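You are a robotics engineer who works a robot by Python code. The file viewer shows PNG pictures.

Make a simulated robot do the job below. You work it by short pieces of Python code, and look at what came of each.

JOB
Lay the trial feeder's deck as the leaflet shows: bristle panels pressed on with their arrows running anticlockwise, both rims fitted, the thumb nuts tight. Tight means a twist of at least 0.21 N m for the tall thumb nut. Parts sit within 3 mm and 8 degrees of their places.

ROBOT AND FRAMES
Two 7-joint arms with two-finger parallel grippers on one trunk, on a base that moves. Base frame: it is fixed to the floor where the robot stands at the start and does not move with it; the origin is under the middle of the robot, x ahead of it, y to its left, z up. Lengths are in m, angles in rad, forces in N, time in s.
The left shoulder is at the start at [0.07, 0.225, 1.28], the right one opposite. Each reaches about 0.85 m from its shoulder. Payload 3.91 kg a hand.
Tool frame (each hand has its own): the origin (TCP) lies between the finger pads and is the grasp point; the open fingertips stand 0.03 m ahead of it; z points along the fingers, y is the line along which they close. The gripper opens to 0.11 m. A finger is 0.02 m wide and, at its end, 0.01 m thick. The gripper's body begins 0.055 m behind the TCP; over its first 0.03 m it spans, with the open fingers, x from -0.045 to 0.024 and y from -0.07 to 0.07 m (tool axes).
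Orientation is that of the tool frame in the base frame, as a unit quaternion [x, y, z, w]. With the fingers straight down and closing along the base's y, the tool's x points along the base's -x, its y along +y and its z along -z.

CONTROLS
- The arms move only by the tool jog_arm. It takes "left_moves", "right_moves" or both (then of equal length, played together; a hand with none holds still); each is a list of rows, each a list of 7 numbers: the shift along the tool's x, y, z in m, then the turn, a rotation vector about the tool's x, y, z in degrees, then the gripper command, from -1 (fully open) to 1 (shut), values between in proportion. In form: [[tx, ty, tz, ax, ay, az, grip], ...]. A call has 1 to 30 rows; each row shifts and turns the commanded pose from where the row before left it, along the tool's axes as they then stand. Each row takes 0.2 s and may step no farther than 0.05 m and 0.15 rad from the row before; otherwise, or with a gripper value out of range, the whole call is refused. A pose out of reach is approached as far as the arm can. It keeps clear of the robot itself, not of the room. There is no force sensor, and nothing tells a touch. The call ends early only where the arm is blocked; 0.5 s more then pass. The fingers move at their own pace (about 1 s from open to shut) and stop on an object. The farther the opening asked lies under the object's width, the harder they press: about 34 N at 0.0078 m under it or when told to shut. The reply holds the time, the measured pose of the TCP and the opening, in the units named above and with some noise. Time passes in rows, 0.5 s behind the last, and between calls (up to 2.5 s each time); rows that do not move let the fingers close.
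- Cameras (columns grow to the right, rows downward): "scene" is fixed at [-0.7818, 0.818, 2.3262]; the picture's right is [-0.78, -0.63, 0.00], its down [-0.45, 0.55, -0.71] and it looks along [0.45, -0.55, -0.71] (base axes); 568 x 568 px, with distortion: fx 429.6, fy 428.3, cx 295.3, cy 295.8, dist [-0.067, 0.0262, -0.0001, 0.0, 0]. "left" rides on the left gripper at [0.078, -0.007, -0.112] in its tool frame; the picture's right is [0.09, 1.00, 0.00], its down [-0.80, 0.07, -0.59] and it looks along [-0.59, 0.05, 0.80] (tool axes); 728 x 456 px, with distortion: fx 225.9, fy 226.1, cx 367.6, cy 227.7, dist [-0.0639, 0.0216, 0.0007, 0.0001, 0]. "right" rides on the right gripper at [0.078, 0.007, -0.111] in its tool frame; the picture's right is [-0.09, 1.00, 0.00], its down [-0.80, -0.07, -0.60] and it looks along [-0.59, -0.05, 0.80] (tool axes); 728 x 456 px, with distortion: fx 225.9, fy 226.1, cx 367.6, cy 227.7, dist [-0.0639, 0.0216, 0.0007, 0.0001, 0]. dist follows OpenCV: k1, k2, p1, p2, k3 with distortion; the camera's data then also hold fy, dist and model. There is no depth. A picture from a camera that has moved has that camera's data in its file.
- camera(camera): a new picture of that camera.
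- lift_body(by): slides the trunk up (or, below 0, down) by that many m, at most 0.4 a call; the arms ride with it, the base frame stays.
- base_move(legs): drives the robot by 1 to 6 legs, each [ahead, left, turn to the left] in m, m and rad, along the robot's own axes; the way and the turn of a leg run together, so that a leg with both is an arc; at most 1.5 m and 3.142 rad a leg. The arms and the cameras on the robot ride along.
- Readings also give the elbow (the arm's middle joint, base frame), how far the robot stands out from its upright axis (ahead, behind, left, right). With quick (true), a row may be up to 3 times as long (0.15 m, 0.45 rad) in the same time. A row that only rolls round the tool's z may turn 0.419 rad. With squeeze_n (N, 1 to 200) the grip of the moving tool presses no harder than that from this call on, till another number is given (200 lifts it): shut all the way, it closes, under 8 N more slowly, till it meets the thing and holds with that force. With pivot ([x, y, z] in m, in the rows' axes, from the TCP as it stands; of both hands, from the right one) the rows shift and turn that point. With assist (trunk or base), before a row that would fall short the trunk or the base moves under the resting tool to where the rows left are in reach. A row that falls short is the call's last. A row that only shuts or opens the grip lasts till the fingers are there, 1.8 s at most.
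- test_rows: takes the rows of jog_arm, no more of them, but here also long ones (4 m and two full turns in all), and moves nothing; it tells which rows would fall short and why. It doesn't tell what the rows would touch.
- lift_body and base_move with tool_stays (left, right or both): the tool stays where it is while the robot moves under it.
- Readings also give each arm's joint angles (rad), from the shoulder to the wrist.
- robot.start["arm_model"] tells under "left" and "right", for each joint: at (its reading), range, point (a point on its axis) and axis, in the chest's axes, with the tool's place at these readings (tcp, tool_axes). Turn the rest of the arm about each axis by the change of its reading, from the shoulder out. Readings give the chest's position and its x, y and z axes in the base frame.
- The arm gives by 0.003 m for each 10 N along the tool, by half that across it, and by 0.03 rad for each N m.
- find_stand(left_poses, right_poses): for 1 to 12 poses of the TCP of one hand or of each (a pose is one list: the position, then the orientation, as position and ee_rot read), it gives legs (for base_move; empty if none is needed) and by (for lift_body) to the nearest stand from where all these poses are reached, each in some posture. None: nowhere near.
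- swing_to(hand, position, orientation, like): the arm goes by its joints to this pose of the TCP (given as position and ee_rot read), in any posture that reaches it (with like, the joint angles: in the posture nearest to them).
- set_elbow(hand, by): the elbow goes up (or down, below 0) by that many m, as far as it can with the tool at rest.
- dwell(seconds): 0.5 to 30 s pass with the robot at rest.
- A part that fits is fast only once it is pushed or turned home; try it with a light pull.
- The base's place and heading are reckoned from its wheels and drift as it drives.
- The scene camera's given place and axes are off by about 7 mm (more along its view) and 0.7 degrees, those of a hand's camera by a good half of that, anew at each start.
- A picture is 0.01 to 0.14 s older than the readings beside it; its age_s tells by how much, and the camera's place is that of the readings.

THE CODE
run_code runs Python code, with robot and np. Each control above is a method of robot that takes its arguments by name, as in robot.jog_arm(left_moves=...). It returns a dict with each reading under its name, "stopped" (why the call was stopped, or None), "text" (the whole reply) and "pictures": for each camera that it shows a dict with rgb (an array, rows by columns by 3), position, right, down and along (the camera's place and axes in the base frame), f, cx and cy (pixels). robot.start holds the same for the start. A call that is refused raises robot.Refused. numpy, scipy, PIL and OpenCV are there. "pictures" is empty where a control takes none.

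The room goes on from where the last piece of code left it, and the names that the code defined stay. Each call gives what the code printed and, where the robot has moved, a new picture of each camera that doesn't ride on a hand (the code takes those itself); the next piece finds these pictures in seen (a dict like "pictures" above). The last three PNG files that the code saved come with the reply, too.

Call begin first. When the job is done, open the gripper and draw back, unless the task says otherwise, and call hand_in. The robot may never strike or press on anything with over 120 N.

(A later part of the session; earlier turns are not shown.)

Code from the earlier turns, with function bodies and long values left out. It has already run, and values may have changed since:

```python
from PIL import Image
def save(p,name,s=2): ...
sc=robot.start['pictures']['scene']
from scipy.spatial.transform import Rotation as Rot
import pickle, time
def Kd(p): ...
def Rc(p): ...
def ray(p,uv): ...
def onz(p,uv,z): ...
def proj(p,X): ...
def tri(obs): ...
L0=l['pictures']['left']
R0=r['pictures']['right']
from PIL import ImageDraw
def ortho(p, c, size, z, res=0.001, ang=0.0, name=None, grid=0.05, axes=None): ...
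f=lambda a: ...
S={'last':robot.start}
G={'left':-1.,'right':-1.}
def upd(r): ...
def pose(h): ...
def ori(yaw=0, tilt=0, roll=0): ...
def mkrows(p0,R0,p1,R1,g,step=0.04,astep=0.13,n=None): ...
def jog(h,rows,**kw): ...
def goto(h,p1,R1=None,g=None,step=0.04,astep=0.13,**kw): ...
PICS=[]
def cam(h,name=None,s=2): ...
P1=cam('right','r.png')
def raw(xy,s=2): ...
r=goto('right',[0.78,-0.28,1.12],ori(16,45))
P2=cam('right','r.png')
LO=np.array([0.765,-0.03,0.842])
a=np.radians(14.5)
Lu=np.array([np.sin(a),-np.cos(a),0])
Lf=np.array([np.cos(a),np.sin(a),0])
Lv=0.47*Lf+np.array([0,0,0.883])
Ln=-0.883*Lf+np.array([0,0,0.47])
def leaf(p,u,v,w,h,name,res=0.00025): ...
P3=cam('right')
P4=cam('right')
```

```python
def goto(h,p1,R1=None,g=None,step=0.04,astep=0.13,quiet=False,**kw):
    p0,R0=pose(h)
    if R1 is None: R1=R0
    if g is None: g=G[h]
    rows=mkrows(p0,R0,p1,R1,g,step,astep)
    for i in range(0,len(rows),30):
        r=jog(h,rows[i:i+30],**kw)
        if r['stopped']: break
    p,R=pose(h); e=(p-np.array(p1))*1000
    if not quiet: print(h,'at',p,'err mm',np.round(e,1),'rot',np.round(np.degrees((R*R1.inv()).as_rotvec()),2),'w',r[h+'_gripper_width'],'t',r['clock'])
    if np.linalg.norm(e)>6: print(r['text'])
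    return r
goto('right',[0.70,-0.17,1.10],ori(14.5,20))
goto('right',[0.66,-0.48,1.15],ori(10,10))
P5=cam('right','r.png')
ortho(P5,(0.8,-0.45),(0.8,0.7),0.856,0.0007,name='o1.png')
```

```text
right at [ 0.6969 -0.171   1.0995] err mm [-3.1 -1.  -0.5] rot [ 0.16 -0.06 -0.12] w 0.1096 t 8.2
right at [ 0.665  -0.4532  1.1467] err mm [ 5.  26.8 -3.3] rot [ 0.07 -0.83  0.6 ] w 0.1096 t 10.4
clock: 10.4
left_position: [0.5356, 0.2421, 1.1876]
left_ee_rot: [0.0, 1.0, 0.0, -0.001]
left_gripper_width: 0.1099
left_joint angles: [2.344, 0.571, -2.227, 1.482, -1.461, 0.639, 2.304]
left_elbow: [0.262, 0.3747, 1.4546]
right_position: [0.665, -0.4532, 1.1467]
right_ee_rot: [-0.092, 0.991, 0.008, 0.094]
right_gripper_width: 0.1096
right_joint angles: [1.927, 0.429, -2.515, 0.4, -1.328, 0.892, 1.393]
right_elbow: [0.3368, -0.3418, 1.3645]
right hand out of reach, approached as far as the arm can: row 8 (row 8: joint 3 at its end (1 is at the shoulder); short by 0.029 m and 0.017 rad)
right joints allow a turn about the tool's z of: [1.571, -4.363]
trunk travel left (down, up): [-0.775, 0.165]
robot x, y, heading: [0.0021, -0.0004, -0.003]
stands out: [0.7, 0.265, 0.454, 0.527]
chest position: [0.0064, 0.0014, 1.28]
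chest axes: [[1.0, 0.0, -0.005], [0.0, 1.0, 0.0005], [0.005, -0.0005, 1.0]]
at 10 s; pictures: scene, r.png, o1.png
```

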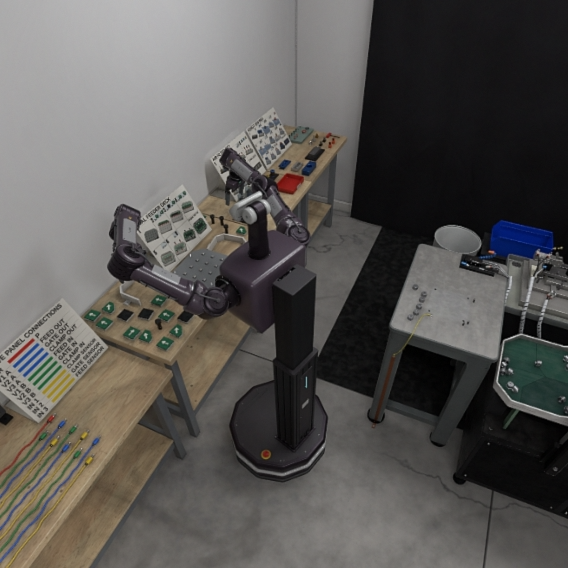

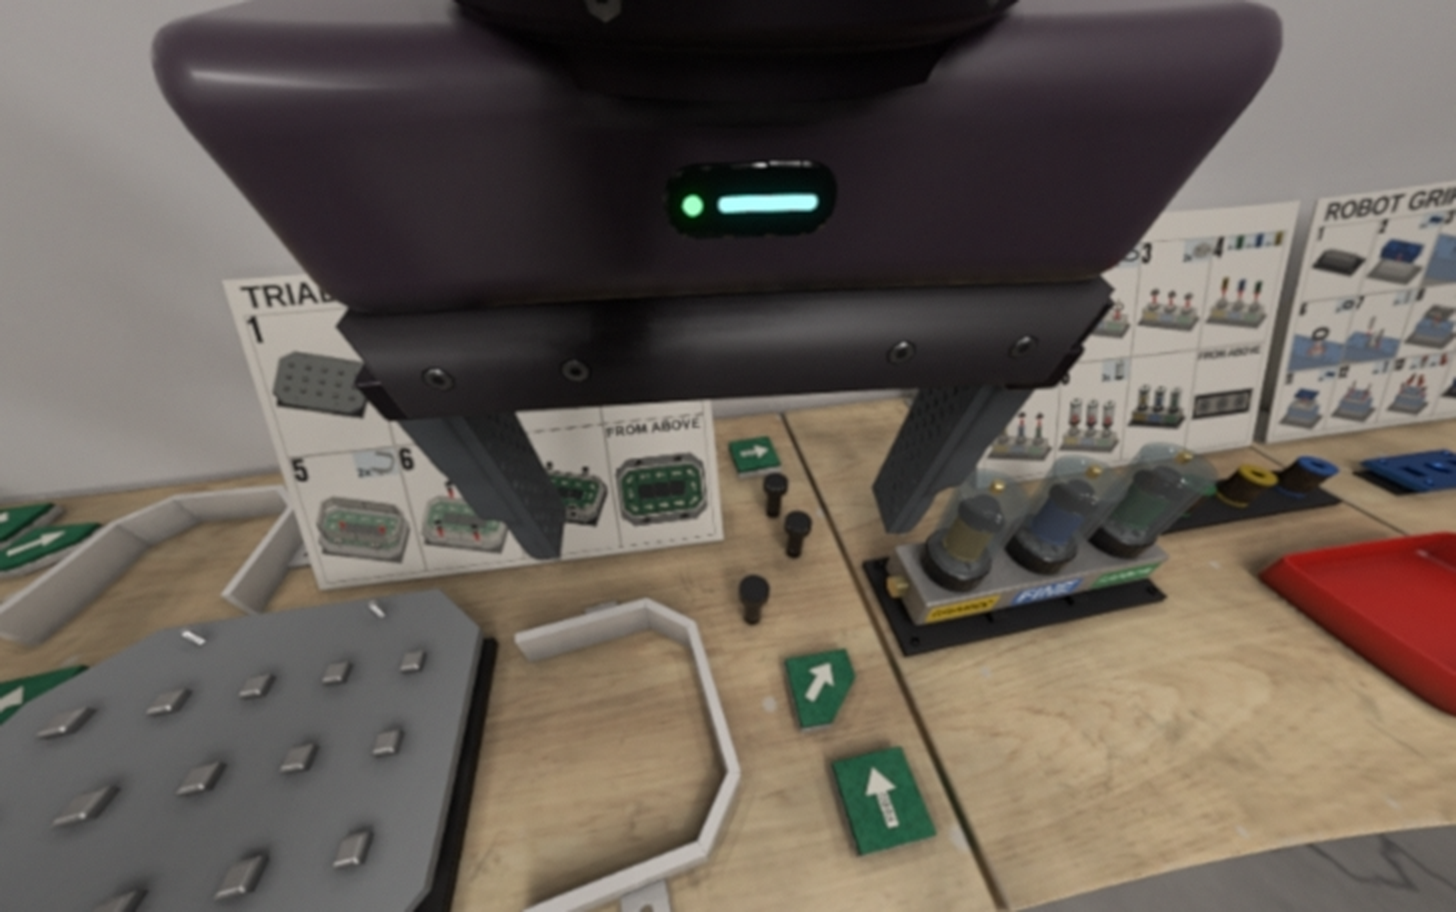

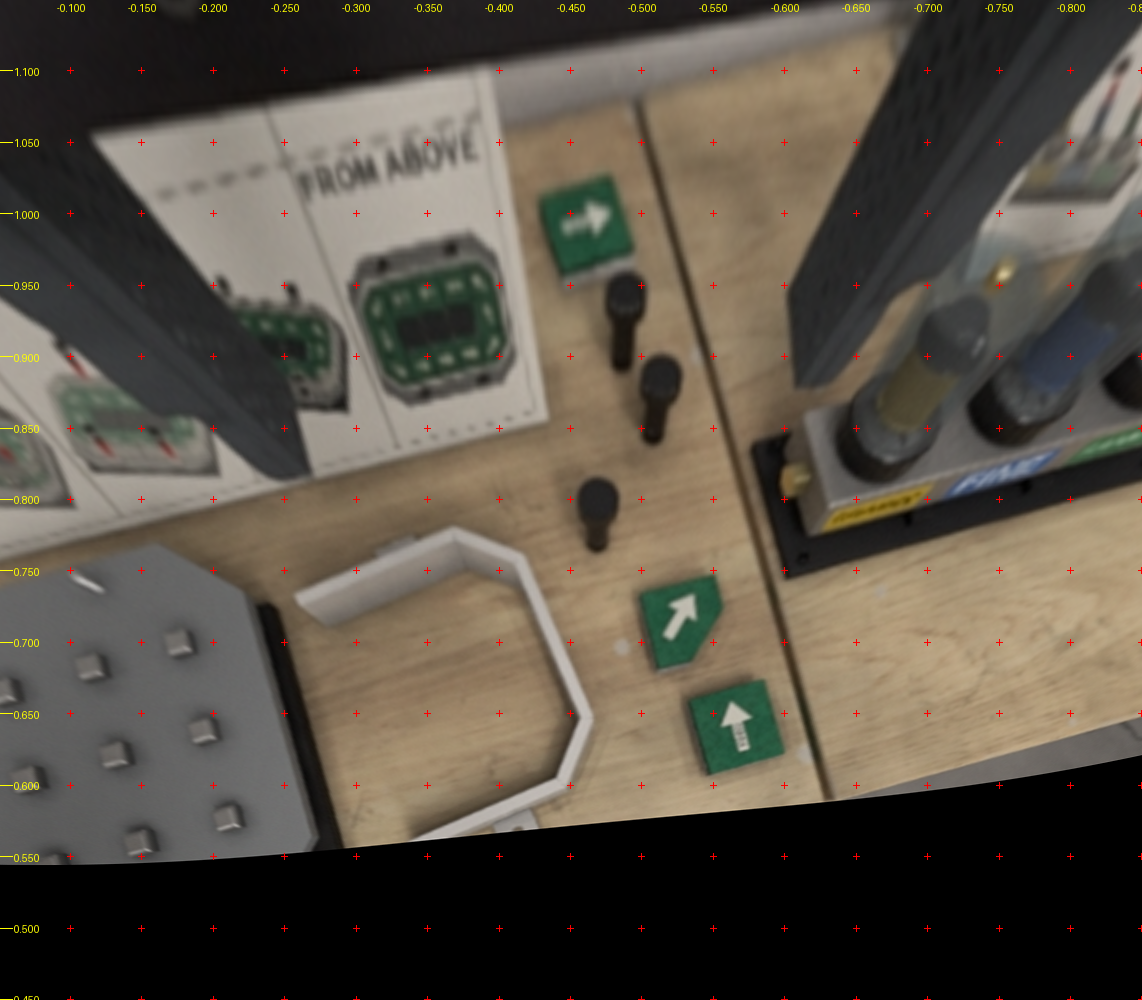

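```python
from scipy.optimize import least_squares
AM=robot.start['arm_model']
def fk(h,q,allp=False):
    m=AM[h]; R=np.eye(3); t=np.zeros(3); pts=[]; axs=[]
    for i in range(7):
        ax=np.array(m['axis'][i]); ax=ax/np.linalg.norm(ax); pt=np.array(m['point'][i])
        pts.append(R@pt+t); axs.append(R@ax)
        Ri=Rot.from_rotvec(ax*(q[i]-m['at'][i])).as_matrix()
        t=R@(pt-Ri@pt)+t; R=R@Ri
    p=R@np.array(m['tcp'])+t; Rt=R@np.array(m['tool_axes']).T
    return (p,Rt,pts,axs) if allp else (p,Rt)
r=S['last']
for h in ['left','right']:
    p,Rt,pts,axs=fk(h,r[h+'_joint angles'],True); C=np.array(r['chest axes']).T
    print(C@p+r['chest position'],r[h+'_position'],Rot.from_matrix(C@Rt).as_quat(),r[h+'_ee_rot'])
    print([round(np.linalg.norm(pts[i+1]-pts[i]),4) for i in range(6)],np.linalg.norm(p-pts[6]))
for q4 in [0.035,0.2,0.4,0.6,0.8,1.0,1.5,2,2.5]:
    q=list(AM['left']['at']); q[3]=q4; p,Rt,pts,axs=fk('left',q,True); print(q4,np.linalg.norm(pts[5]-pts[1]))
# bench edges
print(onz(R0,np.array([(310,458),(570,292),(945,150),(1410,20)])/2,0.843))
print(onz(P5,raw([(785,412),(720,420),(1000,908),(1450,818),(100,495)]),0.843))
im=Image.fromarray(seen['scene']['rgb'][250:500,100:350]).resize((1000,1000),Image.LANCZOS); im.save('s.png')
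```

```text
[0.5307 0.2445 1.1911] [0.5356, 0.2421, 1.1876] [-0.0004  1.     -0.0002  0.0012] [0.0, 1.0, 0.0, -0.001]
[np.float64(0.07), np.float64(0.09), np.float64(0.2109), np.float64(0.2857), np.float64(0.075), np.float64(0.055)] 0.13500374068891577
[ 0.6598 -0.4515  1.1499] [0.665, -0.4532, 1.1467] [-0.0932  0.991   0.0079  0.0957] [-0.092, 0.991, 0.008, 0.094]
[np.float64(0.07), np.float64(0.0901), np.float64(0.2108), np.float64(0.2857), np.float64(0.075), np.float64(0.055)] 0.13500370365289985
0.035 0.5983976117638303
0.2 0.5988124566228878
0.4 0.5939417104007487
0.6 0.5832326746779491
0.8 0.5667977841073107
1.0 0.5448104160061469
1.5 0.46723194168380466
2 0.3619011628839411
2.5 0.2370672993607152
[[ 0.5837 -0.6249  0.843 ]
 [ 0.4408 -0.2824  0.843 ]
 [ 0.3656  0.0135  0.843 ]
 [ 0.3314  0.2769  0.843 ]]
[[ 1.0988 -0.5025  0.843 ]
 [ 1.0727 -0.4102  0.843 ]
 [ 0.5908 -0.6352  0.843 ]
 [ 0.6768 -0.9461  0.843 ]
 [ 0.8604  0.3603  0.843 ]]
at 10 s; pictures: s.png
```

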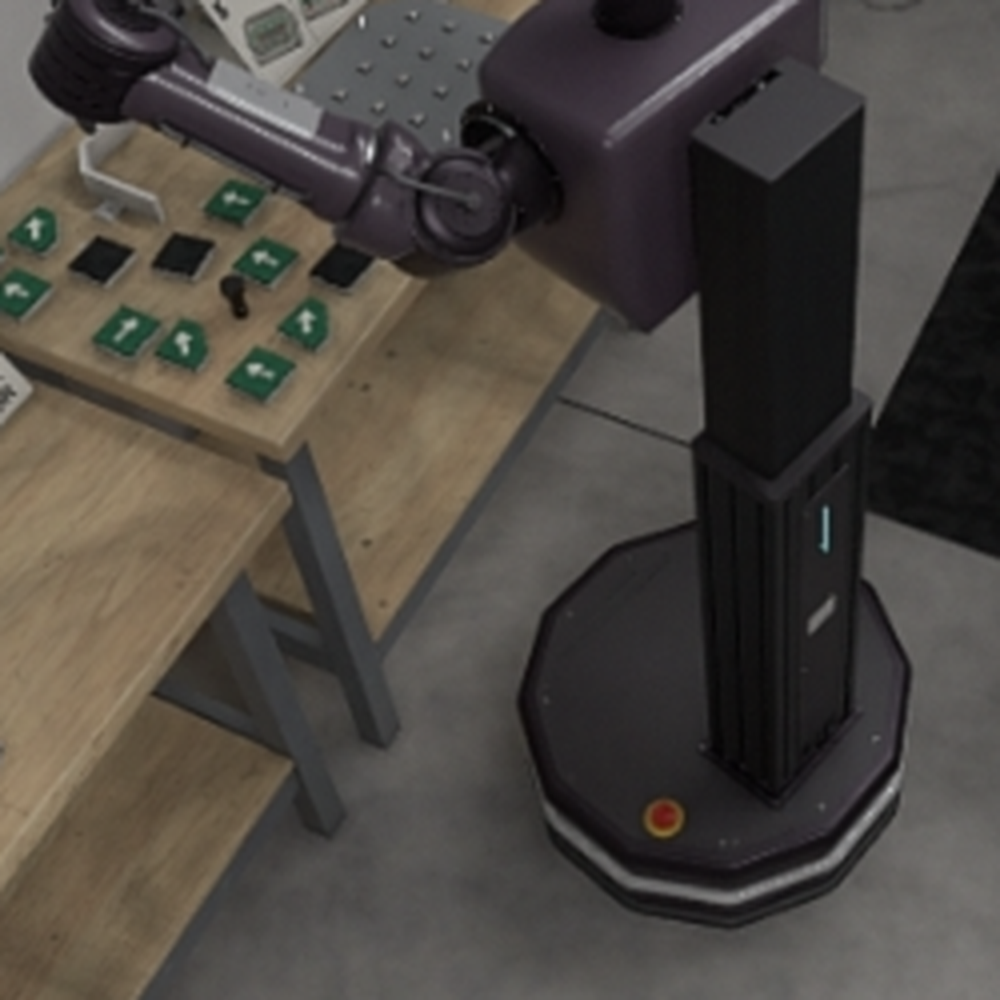

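```python
BY=np.radians(15.6); RB=Rot.from_euler('z',BY)
def w2b(p): return RB.inv().apply(p)
def b2w(p): return RB.apply(p)
g4=lambda a:np.array(a)/4+np.array([100,250])-.375
print('leg',w2b(onz(sc,g4([(383,745),(400,728),(330,838)]),0)))
for z in [0.15,0.2,0.25,0.3]:
    print(z,'shelf',w2b(onz(sc,g4([(380,643),(600,310)]),z))[:,0], w2b(onz(R0,np.array([(570,292),(945,150)])/2,z))[:,0])
print('edge',w2b(onz(sc,g4([(283,447),(420,275)]),0.843)))
def jac(h,q):
    p,R,pts,axs=fk(h,q,True)
    return p,R,np.array([np.r_[np.cross(a,p-c),a] for a,c in zip(axs,pts)]).T
def ik(h,p,R,q0,it=60):
    lo,hi=np.array(AM[h]['range']).T; q=np.clip(np.array(q0,float),lo,hi); mid=(lo+hi)/2
    for k in range(it):
        pp,RR,J=jac(h,q)
        e=np.r_[p-pp,0.3*Rot.from_matrix(R@RR.T).as_rotvec()]; J[3:]*=0.3
        u=(q-mid)/((hi-lo)/2)
        grad=-(u**7)*0.3*(k<it-12)
        Ji=J.T@np.linalg.inv(J@J.T+1e-4*np.eye(6))
        dq=Ji@e+(np.eye(7)-Ji@J)@grad
        m=np.abs(dq).max()
        if m>0.3: dq*=0.3/m
        q=np.clip(q+dq,lo,hi)
    pp,RR=fk(h,q); e=np.linalg.norm(np.r_[p-pp,0.3*Rot.from_matrix(R@RR.T).as_rotvec()])
    return q,e,np.minimum(q-lo,hi-q)[:6].min()
t0=time.time()
for dz in [-0.3,-0.4]:
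  for (x,y) in [(0.35,0.22),(0.45,0.22),(0.55,0.22),(0.63,0.22),(0.27,0.72),(0.3,0.55),(0.35,0.35),(0.4,0.0),(0.5,-0.1)]:
    q,e,m=ik('left',np.array([x,y,dz]),ori(0).as_matrix(),AM['left']['at'])
    print(dz,x,y,np.round(q,2),round(e,4),round(m,2),np.round(fk('left',q,True)[2][3],2))
print(time.time()-t0)
```

```text
leg [[0.4671 0.1593 0.    ]
 [0.4589 0.1261 0.    ]
 [0.4586 0.3099 0.    ]]
0.15 shelf [0.4918 0.4976] [0.4479 0.4683]
0.2 shelf [0.4682 0.4739] [0.4408 0.4602]
0.25 shelf [0.4447 0.4502] [0.4336 0.452 ]
0.3 shelf [0.4211 0.4265] [0.4264 0.4439]
edge [[ 0.3889  0.216   0.843 ]
 [ 0.3866 -0.0546  0.843 ]]
-0.3 0.35 0.22 [ 1.82  1.02 -2.    2.25 -1.32 -0.03  2.76] 0.0 0.14 [0.23 0.47 0.04]
-0.3 0.45 0.22 [ 1.8   0.83 -1.99  1.86 -1.29  0.08  2.58] 0.0 0.18 [0.28 0.43 0.04]
-0.3 0.55 0.22 [ 1.75  0.59 -2.    1.38 -1.28  0.21  2.36] 0.0 0.19 [0.32 0.38 0.04]
-0.3 0.63 0.22 [ 1.67  0.3  -2.06  0.81 -1.3   0.38  2.11] 0.0 0.16 [0.36 0.3  0.02]
-0.3 0.27 0.72 [ 1.14  1.65 -1.35  1.   -1.41  0.14  0.94] 0.0 0.05 [0.06 0.53 0.01]
-0.3 0.3 0.55 [ 0.67  1.85 -1.01  1.8  -1.21  0.14  1.62] 0.0 0.25 [0.03 0.52 0.06]
-0.3 0.35 0.35 [ 1.73  1.44 -1.88  2.13 -1.44 -0.06  2.26] 0.0 0.03 [0.12 0.52 0.  ]
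-0.3 0.4 0.0 [ 1.59  0.25 -1.72  1.75 -1.43 -0.    3.  ] 0.0203 0.04 [0.36 0.28 0.  ]
-0.3 0.5 -0.1 [ 1.64 -0.21 -1.85  0.97 -1.37  0.22  2.77] 0.0 0.1 [0.35 0.14 0.02]
-0.4 0.35 0.22 [ 1.33  1.   -1.8   2.06 -1.25 -0.31  2.59] 0.0 0.22 [ 0.24  0.47 -0.05]
-0.4 0.45 0.22 [ 1.41  0.81 -1.81  1.7  -1.23 -0.15  2.44] 0.0 0.24 [ 0.28  0.43 -0.04]
-0.4 0.55 0.22 [ 1.44  0.56 -1.83  1.21 -1.22  0.01  2.24] 0.0 0.24 [ 0.33  0.37 -0.04]
-0.4 0.63 0.22 [ 1.4   0.2  -1.9   0.51 -1.25  0.23  1.94] 0.0 0.22 [ 0.36  0.27 -0.05]
-0.4 0.27 0.72 [ 1.05  1.53 -1.63  0.93 -1.08  0.31  1.06] 0.0 0.39 [ 0.09  0.52 -0.02]
-0.4 0.3 0.55 [ 1.08  1.68 -1.6   1.67 -1.05  0.    1.56] 0.0 0.41 [0.05 0.53 0.01]
-0.4 0.35 0.35 [ 1.22  1.36 -1.68  1.98 -1.19 -0.24  2.15] 0.0 0.28 [ 0.14  0.51 -0.03]
-0.4 0.4 0.0 [ 1.35  0.23 -1.76  1.59 -1.34 -0.22  2.93] 0.0 0.13 [ 0.35  0.27 -0.07]
-0.4 0.5 -0.1 [ 1.3  -0.26 -1.66  0.7  -1.36 -0.15  2.52] 0.0 0.1 [ 0.34  0.13 -0.08]
1.098541021347046
at 10 s; pictures: none, as the robot has not moved
```

```python
goto('right',[0.55,-0.30,1.15],ori(0,5))
goto('right',[0.42,-0.22,1.13],ori(0,0))
print(S['last']['right_joint angles'])
def base_to(Xb,Yb,hd_rel,**kw):
    x,y,th=S['last']['robot x, y, heading']
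    t=b2w([Xb,Yb,0])[:2]-np.array([x,y]); c,s=np.cos(th),np.sin(th)
    legs=[]
    if np.linalg.norm(t)>0.004: legs.append([float(c*t[0]+s*t[1]),float(-s*t[0]+c*t[1]),0.])
    dth=BY+np.radians(hd_rel)-th
    if abs(dth)>0.01: legs.append([0.,0.,float(dth)])
    r=upd(robot.base_move(legs=legs,**kw)); x,y,th=r['robot x, y, heading']
    print('base',w2b([x,y,0])[:2],np.degrees(th-BY),r['stopped'])
    return r
r=base_to(0.125,-0.13,-45); print(r['text'])
PL=cam('left','l.png')
```

```text
right at [ 0.5456 -0.2966  1.1477] err mm [-4.4  3.4 -2.3] rot [-0.09 -0.27 -0.46] w 0.1096 t 12.0
clock: 12.0
left_position: [0.5354, 0.2437, 1.1883]
left_ee_rot: [0.0, 1.0, 0.0, -0.001]
left_gripper_width: 0.1099
left_joint angles: [2.342, 0.567, -2.229, 1.477, -1.461, 0.641, 2.3]
left_elbow: [0.2659, 0.3713, 1.4531]
right_position: [0.5456, -0.2966, 1.1477]
right_ee_rot: [0.004, 0.999, -0.001, 0.046]
right_gripper_width: 0.1096
right_joint angles: [2.295, 0.749, -2.239, 1.552, -1.372, 0.449, 2.272]
right_elbow: [0.2509, -0.4181, 1.425]
right joints allow a turn about the tool's z of: [0.698, -5.236]
trunk travel left (down, up): [-0.775, 0.165]
robot x, y, heading: [0.0021, -0.0004, -0.003]
stands out: [0.588, 0.265, 0.455, 0.498]
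chest position: [0.0053, 0.0009, 1.2791]
chest axes: [[1.0, 0.0, -0.004], [0.0, 1.0, -0.0003], [0.004, 0.0003, 1.0]]
right at [ 0.4225 -0.2214  1.1319] err mm [ 2.5 -1.4  1.9] rot [-0.11  0.34  0.57] w 0.1096 t 13.5
[2.407, 0.834, -2.183, 2.065, -1.368, 0.489, 2.672]
base [ 0.125  -0.1288] -44.47707287459349 None
clock: 16.8
left_position: [0.7414, -0.1387, 1.1881]
left_ee_rot: [0.25, 0.968, 0.0, -0.001]
left_gripper_width: 0.1099
left_joint angles: [2.342, 0.567, -2.229, 1.475, -1.461, 0.641, 2.3]
left_elbow: [0.5674, 0.107, 1.4534]
right_position: [0.4168, -0.4893, 1.131]
right_ee_rot: [0.247, 0.969, 0.0, -0.001]
right_gripper_width: 0.1096
right_joint angles: [2.407, 0.838, -2.183, 2.066, -1.367, 0.487, 2.672]
right_elbow: [0.137, -0.5814, 1.4307]
trunk travel left (down, up): [-0.776, 0.164]
robot x, y, heading: [0.155, -0.0904, -0.504]
stands out: [0.589, 0.265, 0.455, 0.513]
chest position: [0.1595, -0.0934, 1.2805]
chest axes: [[0.8749, -0.4843, -0.0041], [0.4843, 0.8749, -0.0005], [0.0039, -0.0016, 1.0]]
at 17 s; pictures: scene, l.png
```

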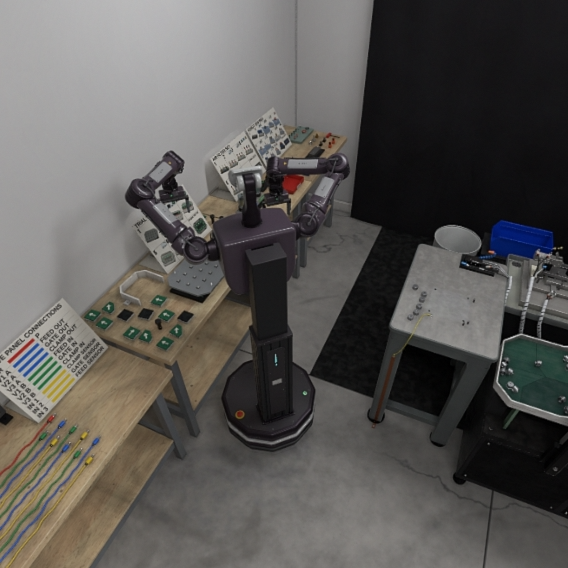

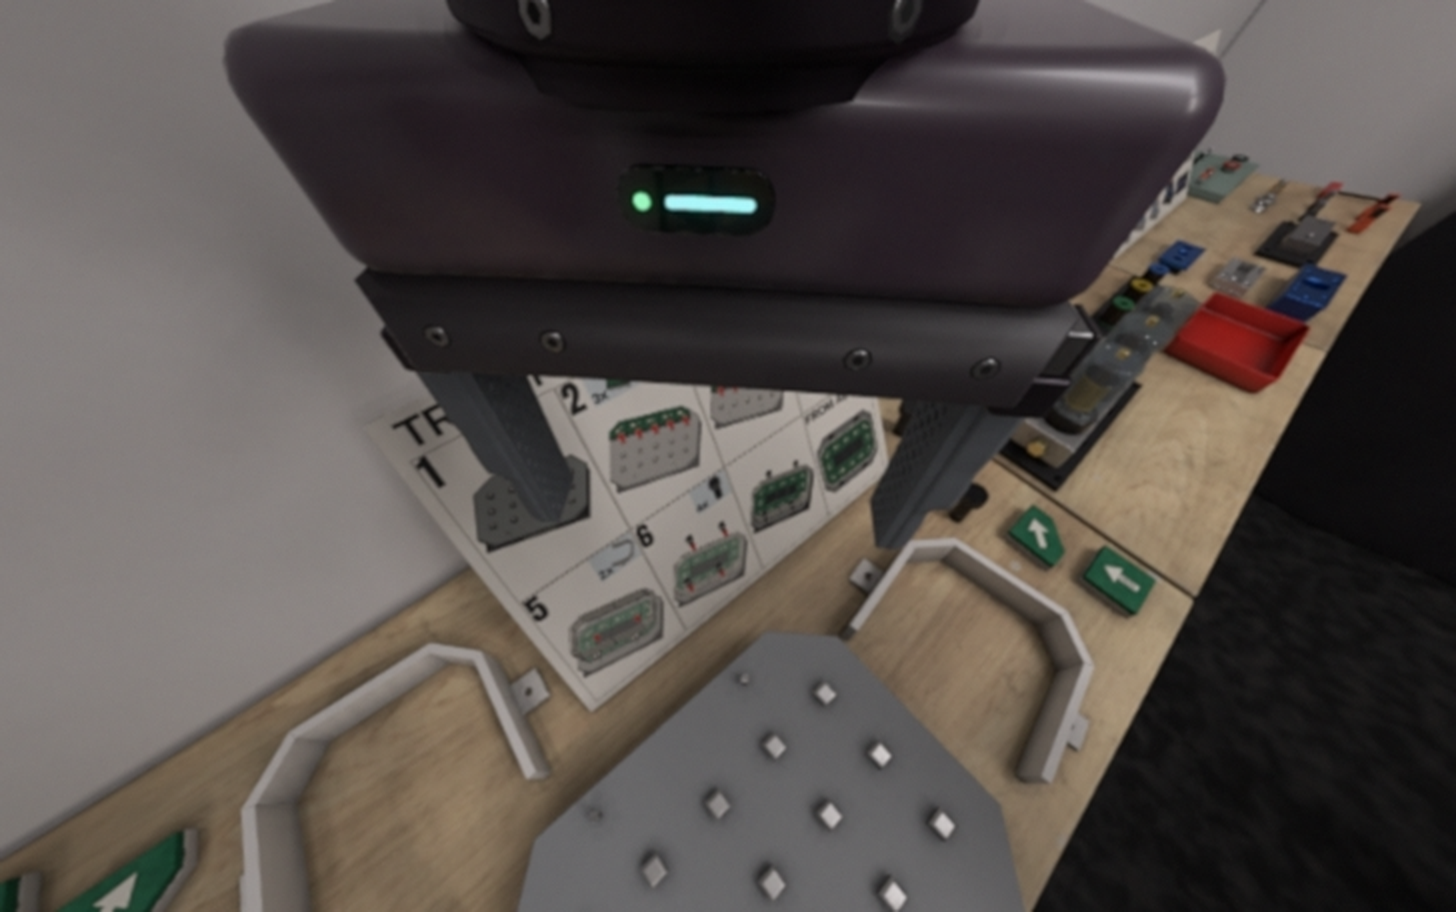

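```python
def orib(yaw=0,tilt=0,roll=0): return ori(15.6+yaw,tilt,roll)
def bpose(h):
    p,R=pose(h); return w2b(p),RB.inv()*R
def yawb(h):
    p,R=bpose(h); x=-R.as_matrix()[:,0]; return np.degrees(np.arctan2(x[1],x[0]))
def gob(h,pb,yaw=None,tilt=0,roll=0,**kw):
    if yaw is None: yaw=yawb(h)
    return goto(h,b2w(pb),orib(yaw,tilt,roll),**kw)
r=gob('left',[0.56,-0.27,1.05],-80)
for i in range(3):
    r=jog('left',[[0,0,0,0,0,0,-1]]); print(r['left_position'],r['left_ee_rot'],r['chest position'],r['clock'])
for i in range(3):
    r=gob('left',[0.56,-0.27,1.05],-80)
print(r['text'])
for i in range(4):
    p=cam('left'); print(p['position'],p['along'],p['right'],p['age_s'])
p=cam('left','l.png')
```

```text
left at [ 0.613  -0.1084  1.0512] err mm [1.  1.1 1.2] rot [ 0.1  -0.06  0.13] w 0.1099 t 18.9
[0.613, -0.1083, 1.0512] [0.532, 0.847, 0.001, 0.0] [0.1592, -0.0928, 1.2801] 19.2
[0.613, -0.1083, 1.0512] [0.532, 0.847, 0.001, 0.0] [0.1592, -0.0928, 1.2801] 19.5
[0.613, -0.1083, 1.0512] [0.532, 0.847, 0.001, 0.0] [0.1592, -0.0928, 1.2801] 19.8
left at [ 0.6118 -0.1099  1.0501] err mm [-0.2 -0.4  0.1] rot [ 0.1  -0.06  0.13] w 0.1099 t 20.3
left at [ 0.6121 -0.1099  1.0504] err mm [ 0.1 -0.4  0.4] rot [ 0.    0.   -0.28] w 0.1099 t 20.7
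left at [ 0.6108 -0.1087  1.0499] err mm [-1.2  0.8 -0.1] rot [ 0.1  -0.06 -0.28] w 0.1099 t 21.2
clock: 21.2
left_position: [0.6108, -0.1087, 1.0499]
left_ee_rot: [0.535, 0.845, 0.001, 0.0]
left_gripper_width: 0.1099
left_joint angles: [2.269, 0.798, -2.281, 2.145, -1.173, 0.297, 2.183]
left_elbow: [0.5784, 0.1615, 1.412]
right_position: [0.4148, -0.4899, 1.1311]
right_ee_rot: [0.247, 0.969, 0.001, -0.001]
right_gripper_width: 0.1096
right_joint angles: [2.407, 0.838, -2.183, 2.065, -1.367, 0.487, 2.672]
right_elbow: [0.137, -0.5814, 1.4307]
left joints allow a turn about the tool's z of: [5.236, -0.873]
trunk travel left (down, up): [-0.776, 0.164]
robot x, y, heading: [0.155, -0.0905, -0.504]
stands out: [0.472, 0.265, 0.506, 0.513]
chest position: [0.1592, -0.0928, 1.2801]
chest axes: [[0.8749, -0.4844, -0.0036], [0.4844, 0.8749, 0.0], [0.0032, -0.0018, 1.0]]
[ 0.5707 -0.0406  1.1609] [ 0.2994 -0.5113 -0.8056] [0.8637 0.504  0.0011] 0.065
[ 0.5707 -0.0406  1.1609] [ 0.2994 -0.5113 -0.8056] [0.8637 0.504  0.0011] 0.065
[ 0.5707 -0.0406  1.1609] [ 0.2994 -0.5113 -0.8056] [0.8637 0.504  0.0011] 0.065
[ 0.5707 -0.0406  1.1609] [ 0.2994 -0.5113 -0.8056] [0.8637 0.504  0.0011] 0.065
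at 21 s; pictures: scene, l.png
```

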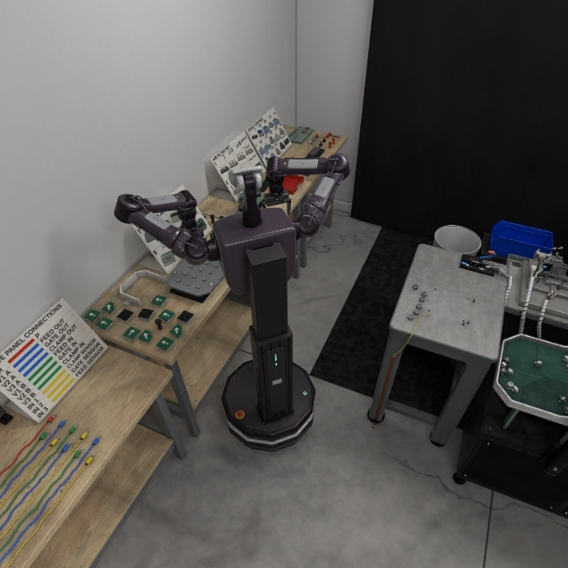

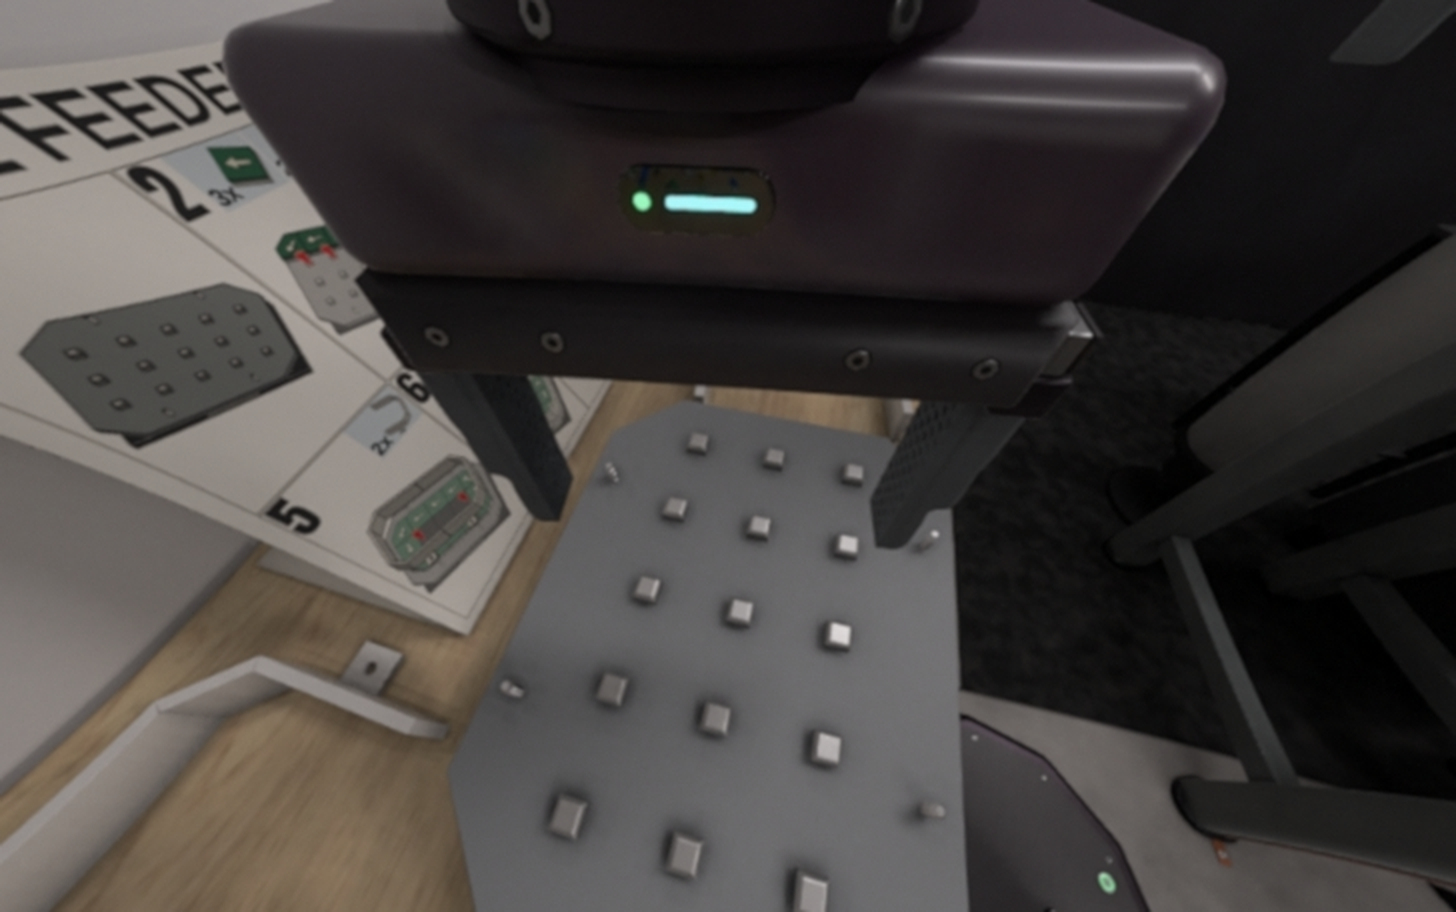

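```python
CAL=[p]
def q7(h): return S['last'][h+'_joint angles'][6]
for pb,yw,tl in [([0.54,-0.29,0.98],-90,0),([0.52,-0.29,1.0],-135,0),([0.52,-0.29,1.0],-180,0),([0.53,-0.29,1.02],-225,0),([0.53,-0.29,1.0],-270,0),([0.53,-0.29,1.02],-315,0)]:
    gob('left',pb,yw,tl); robot.dwell(seconds=0.5); CAL.append(cam('left')); print(S['last']['left_joint angles'])
def sheet(ps,name,cols=2,s=1):
    ims=[p['rgb'][::-1,::-1] for p in ps]
    while len(ims)%cols: ims.append(ims[0]*0)
    im=np.vstack([np.hstack(ims[i:i+cols]) for i in range(0,len(ims),cols)])
    I=Image.fromarray(im); I.resize((I.width*s,I.height*s),Image.LANCZOS).save(name)
sheet(CAL[1:],'a.png')
Image.fromarray(CAL[1]['rgb'][::-1,::-1][200:456,180:560]).resize((1520,1024),Image.LANCZOS).save('b.png')
```

```text
left at [ 0.5963 -0.1346  0.9794] err mm [-1.8 -0.5 -0.6] rot [-0.14  0.39  0.34] w 0.1099 t 22.1
[1.993, 0.724, -2.204, 2.08, -1.119, 0.112, 2.065]
left at [ 0.5807 -0.14    1.0012] err mm [ 1.9 -0.5  1.2] rot [ 0.1   0.06 -0.09] w 0.1099 t 24.3
[2.087, 0.688, -2.224, 2.143, -1.107, 0.168, 1.356]
left at [ 0.5785 -0.1379  0.9992] err mm [-0.3  1.6 -0.8] rot [-0.26 -0.61 -0.31] w 0.1099 t 26.5
[2.089, 0.688, -2.234, 2.157, -1.093, 0.147, 0.579]
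left at [ 0.5892 -0.1373  1.0196] err mm [ 0.7 -0.5 -0.4] rot [-0.02  0.36  0.22] w 0.1099 t 28.9
[2.124, 0.705, -2.21, 2.133, -1.136, 0.216, -0.236]
left at [ 0.587  -0.1374  1.0014] err mm [-1.5 -0.6  1.4] rot [-0.25  0.05 -0.07] w 0.1099 t 31.1
[2.086, 0.698, -2.234, 2.129, -1.101, 0.162, -1.023]
left at [ 0.589  -0.1355  1.0184] err mm [ 0.5  1.3 -1.6] rot [ 0.16 -0.04 -0.09] w 0.1099 t 33.4
[2.128, 0.709, -2.213, 2.138, -1.138, 0.209, -1.808]
at 34 s; pictures: scene, a.png, b.png
```

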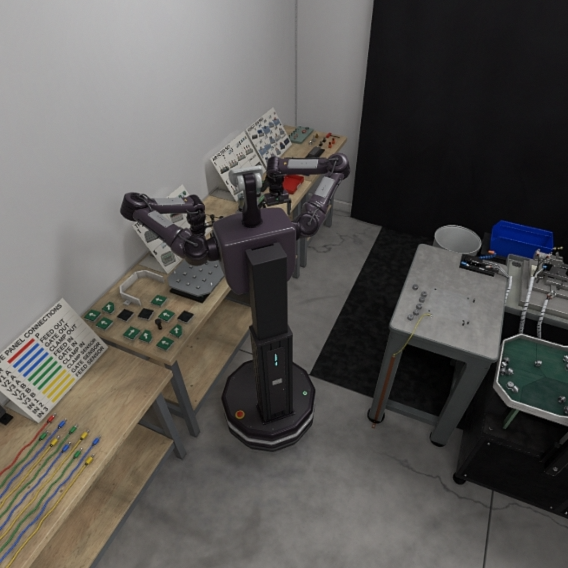

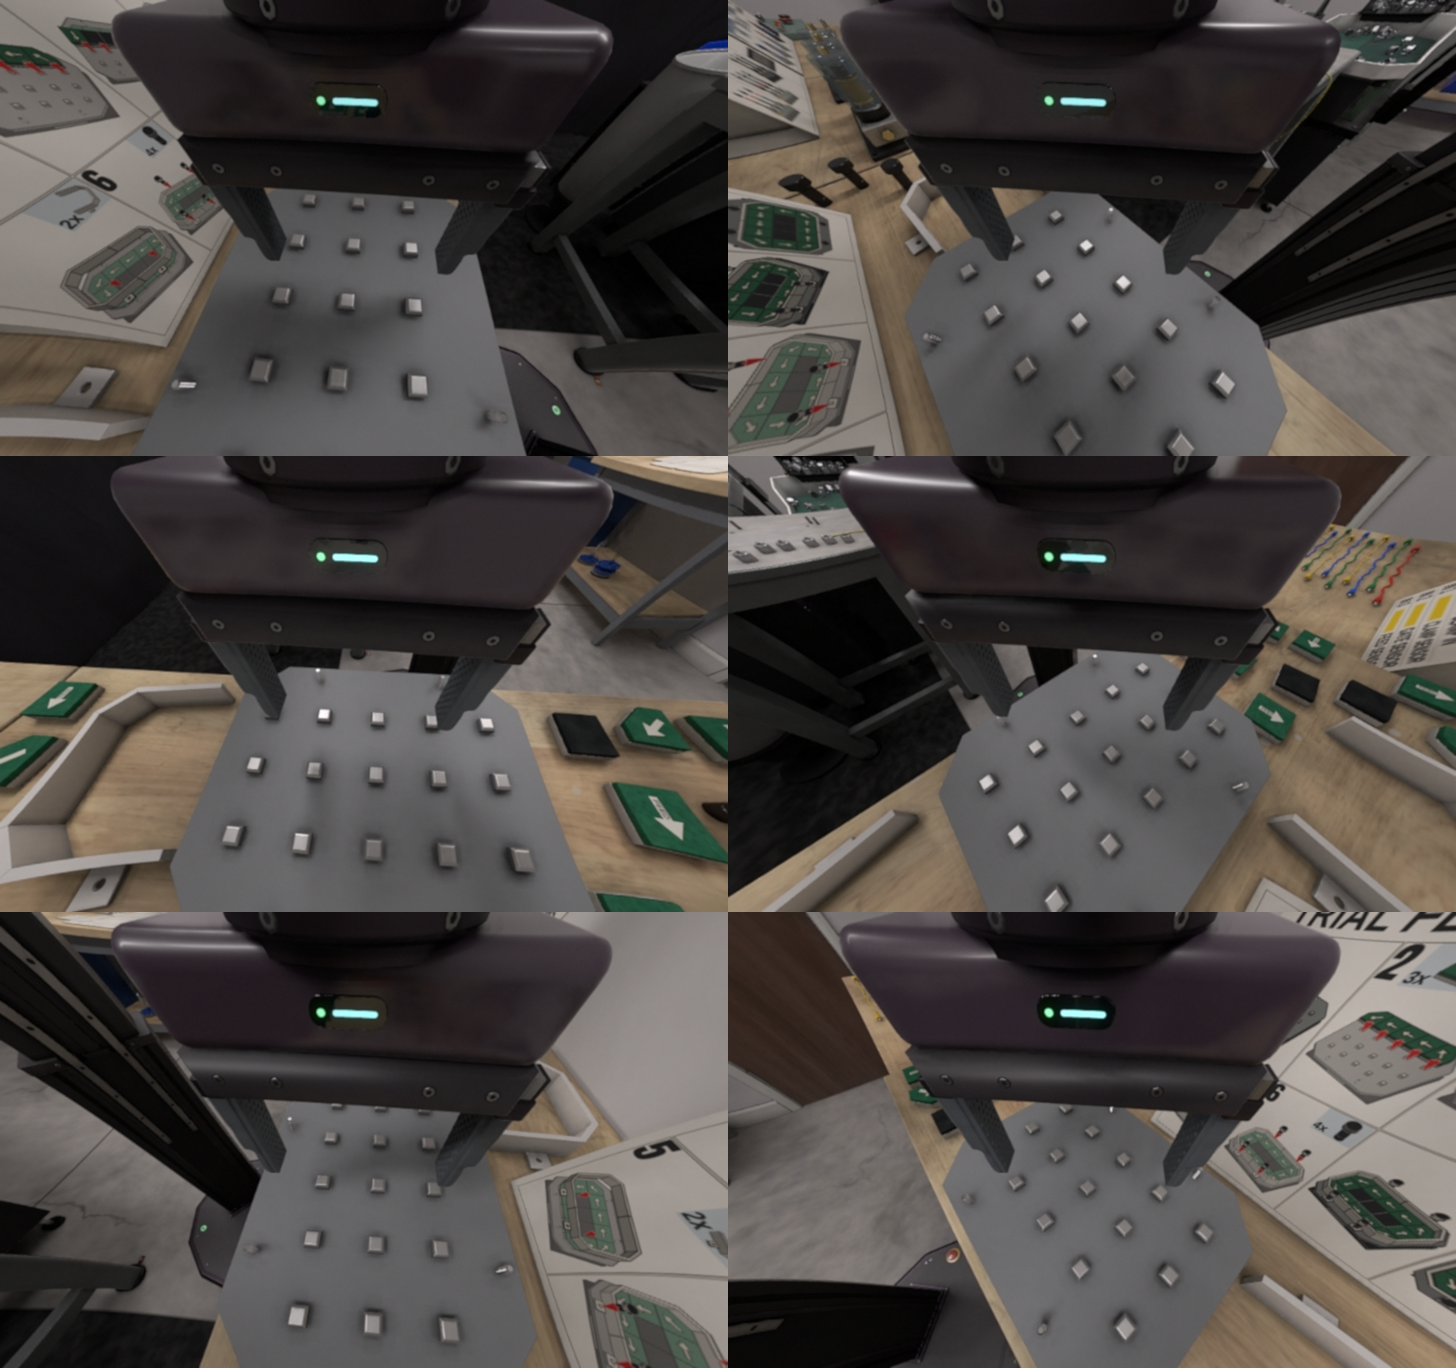

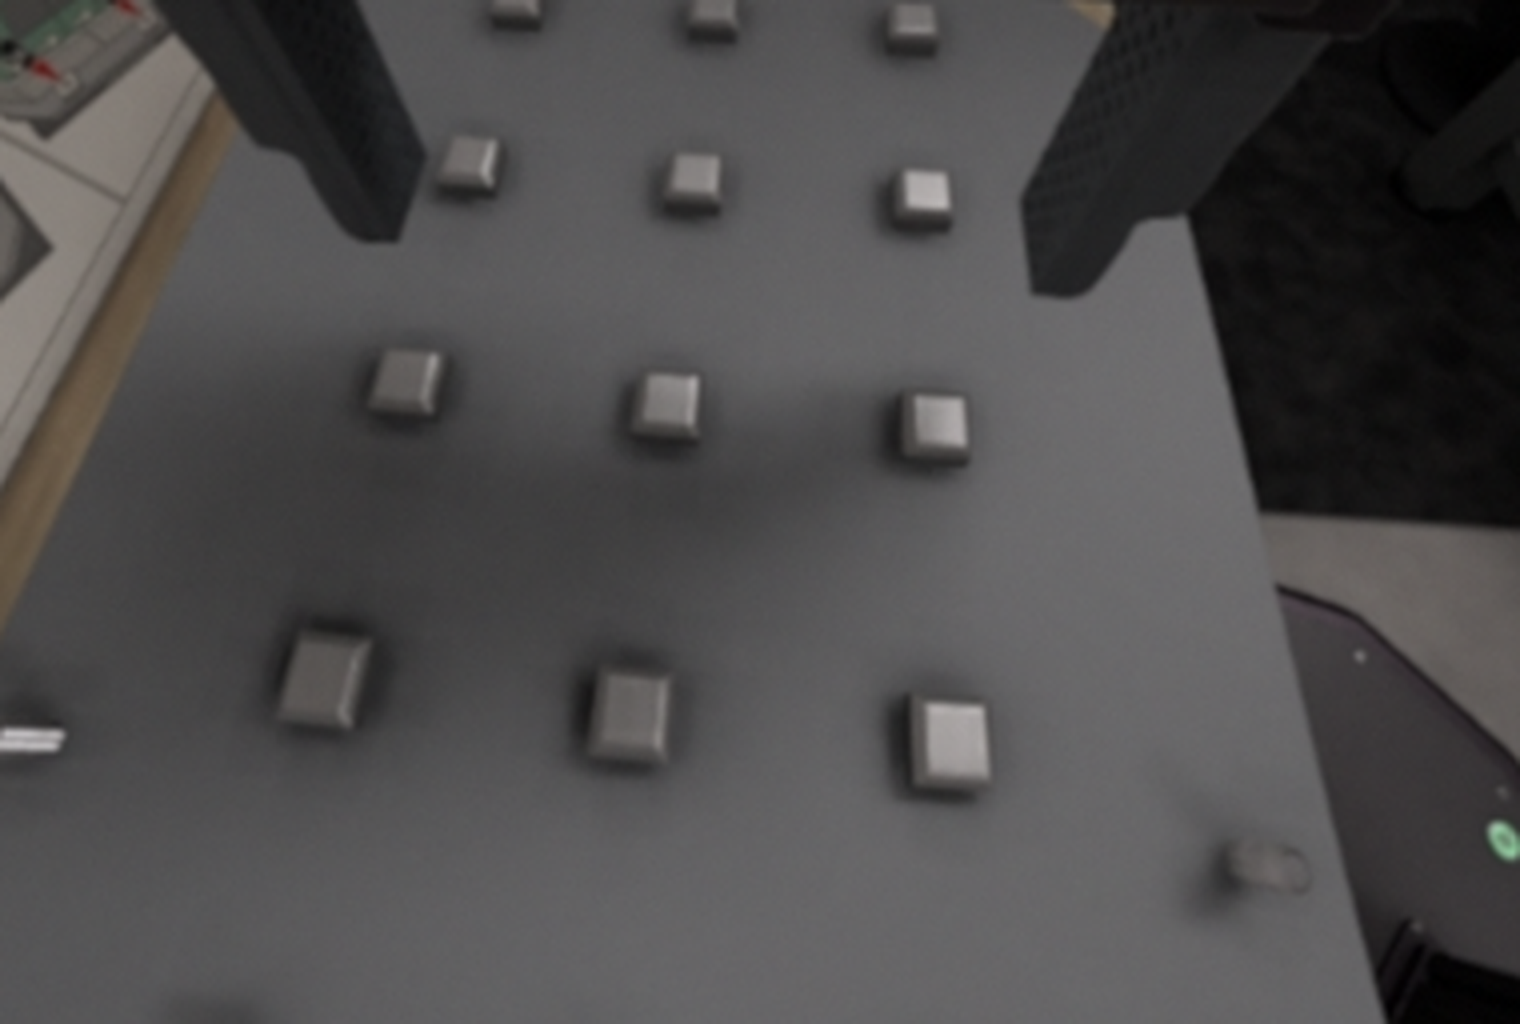

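```python
def orthob(p,cb,size,z,res=0.0005,name=None,grid=0.02,lab=True):
    if np.isscalar(size): size=(size,size)
    c=b2w([cb[0],cb[1],z]); im=ortho(p,c,size,z,res,ang=BY)
    I=Image.fromarray(im); d=ImageDraw.Draw(I); H,W=im.shape[:2]
    if grid:
        xs=np.arange(np.ceil((cb[0]-size[1]/2)/grid)*grid,cb[0]+size[1]/2,grid); ys=np.arange(np.ceil((cb[1]-size[0]/2)/grid)*grid,cb[1]+size[0]/2,grid)
        for x in xs:
            i=(H-1)/2-(x-cb[0])/res
            if lab: d.text((2,i-5),'%.3f'%x,fill=(255,255,0))
            for y in ys:
                j=(W-1)/2-(y-cb[1])/res; d.line([(j-2,i),(j+2,i)],fill=(255,0,0)); d.line([(j,i-2),(j,i+2)],fill=(255,0,0))
        if lab:
            for y in ys: d.text(((W-1)/2-(y-cb[1])/res-14,2),'%.3f'%y,fill=(255,255,0))
    if name: I.save(name)
    return np.array(I)
ims=[orthob(p,(0.54,-0.29),(0.38,0.28),0.888,0.0005,grid=0.04) for p in [CAL[i] for i in (0,2,3,4,5,6)]]
Image.fromarray(np.vstack([np.hstack(ims[i:i+2]) for i in (0,2,4)])).save('a.png')
```

```text
at 34 s; pictures: a.png
```

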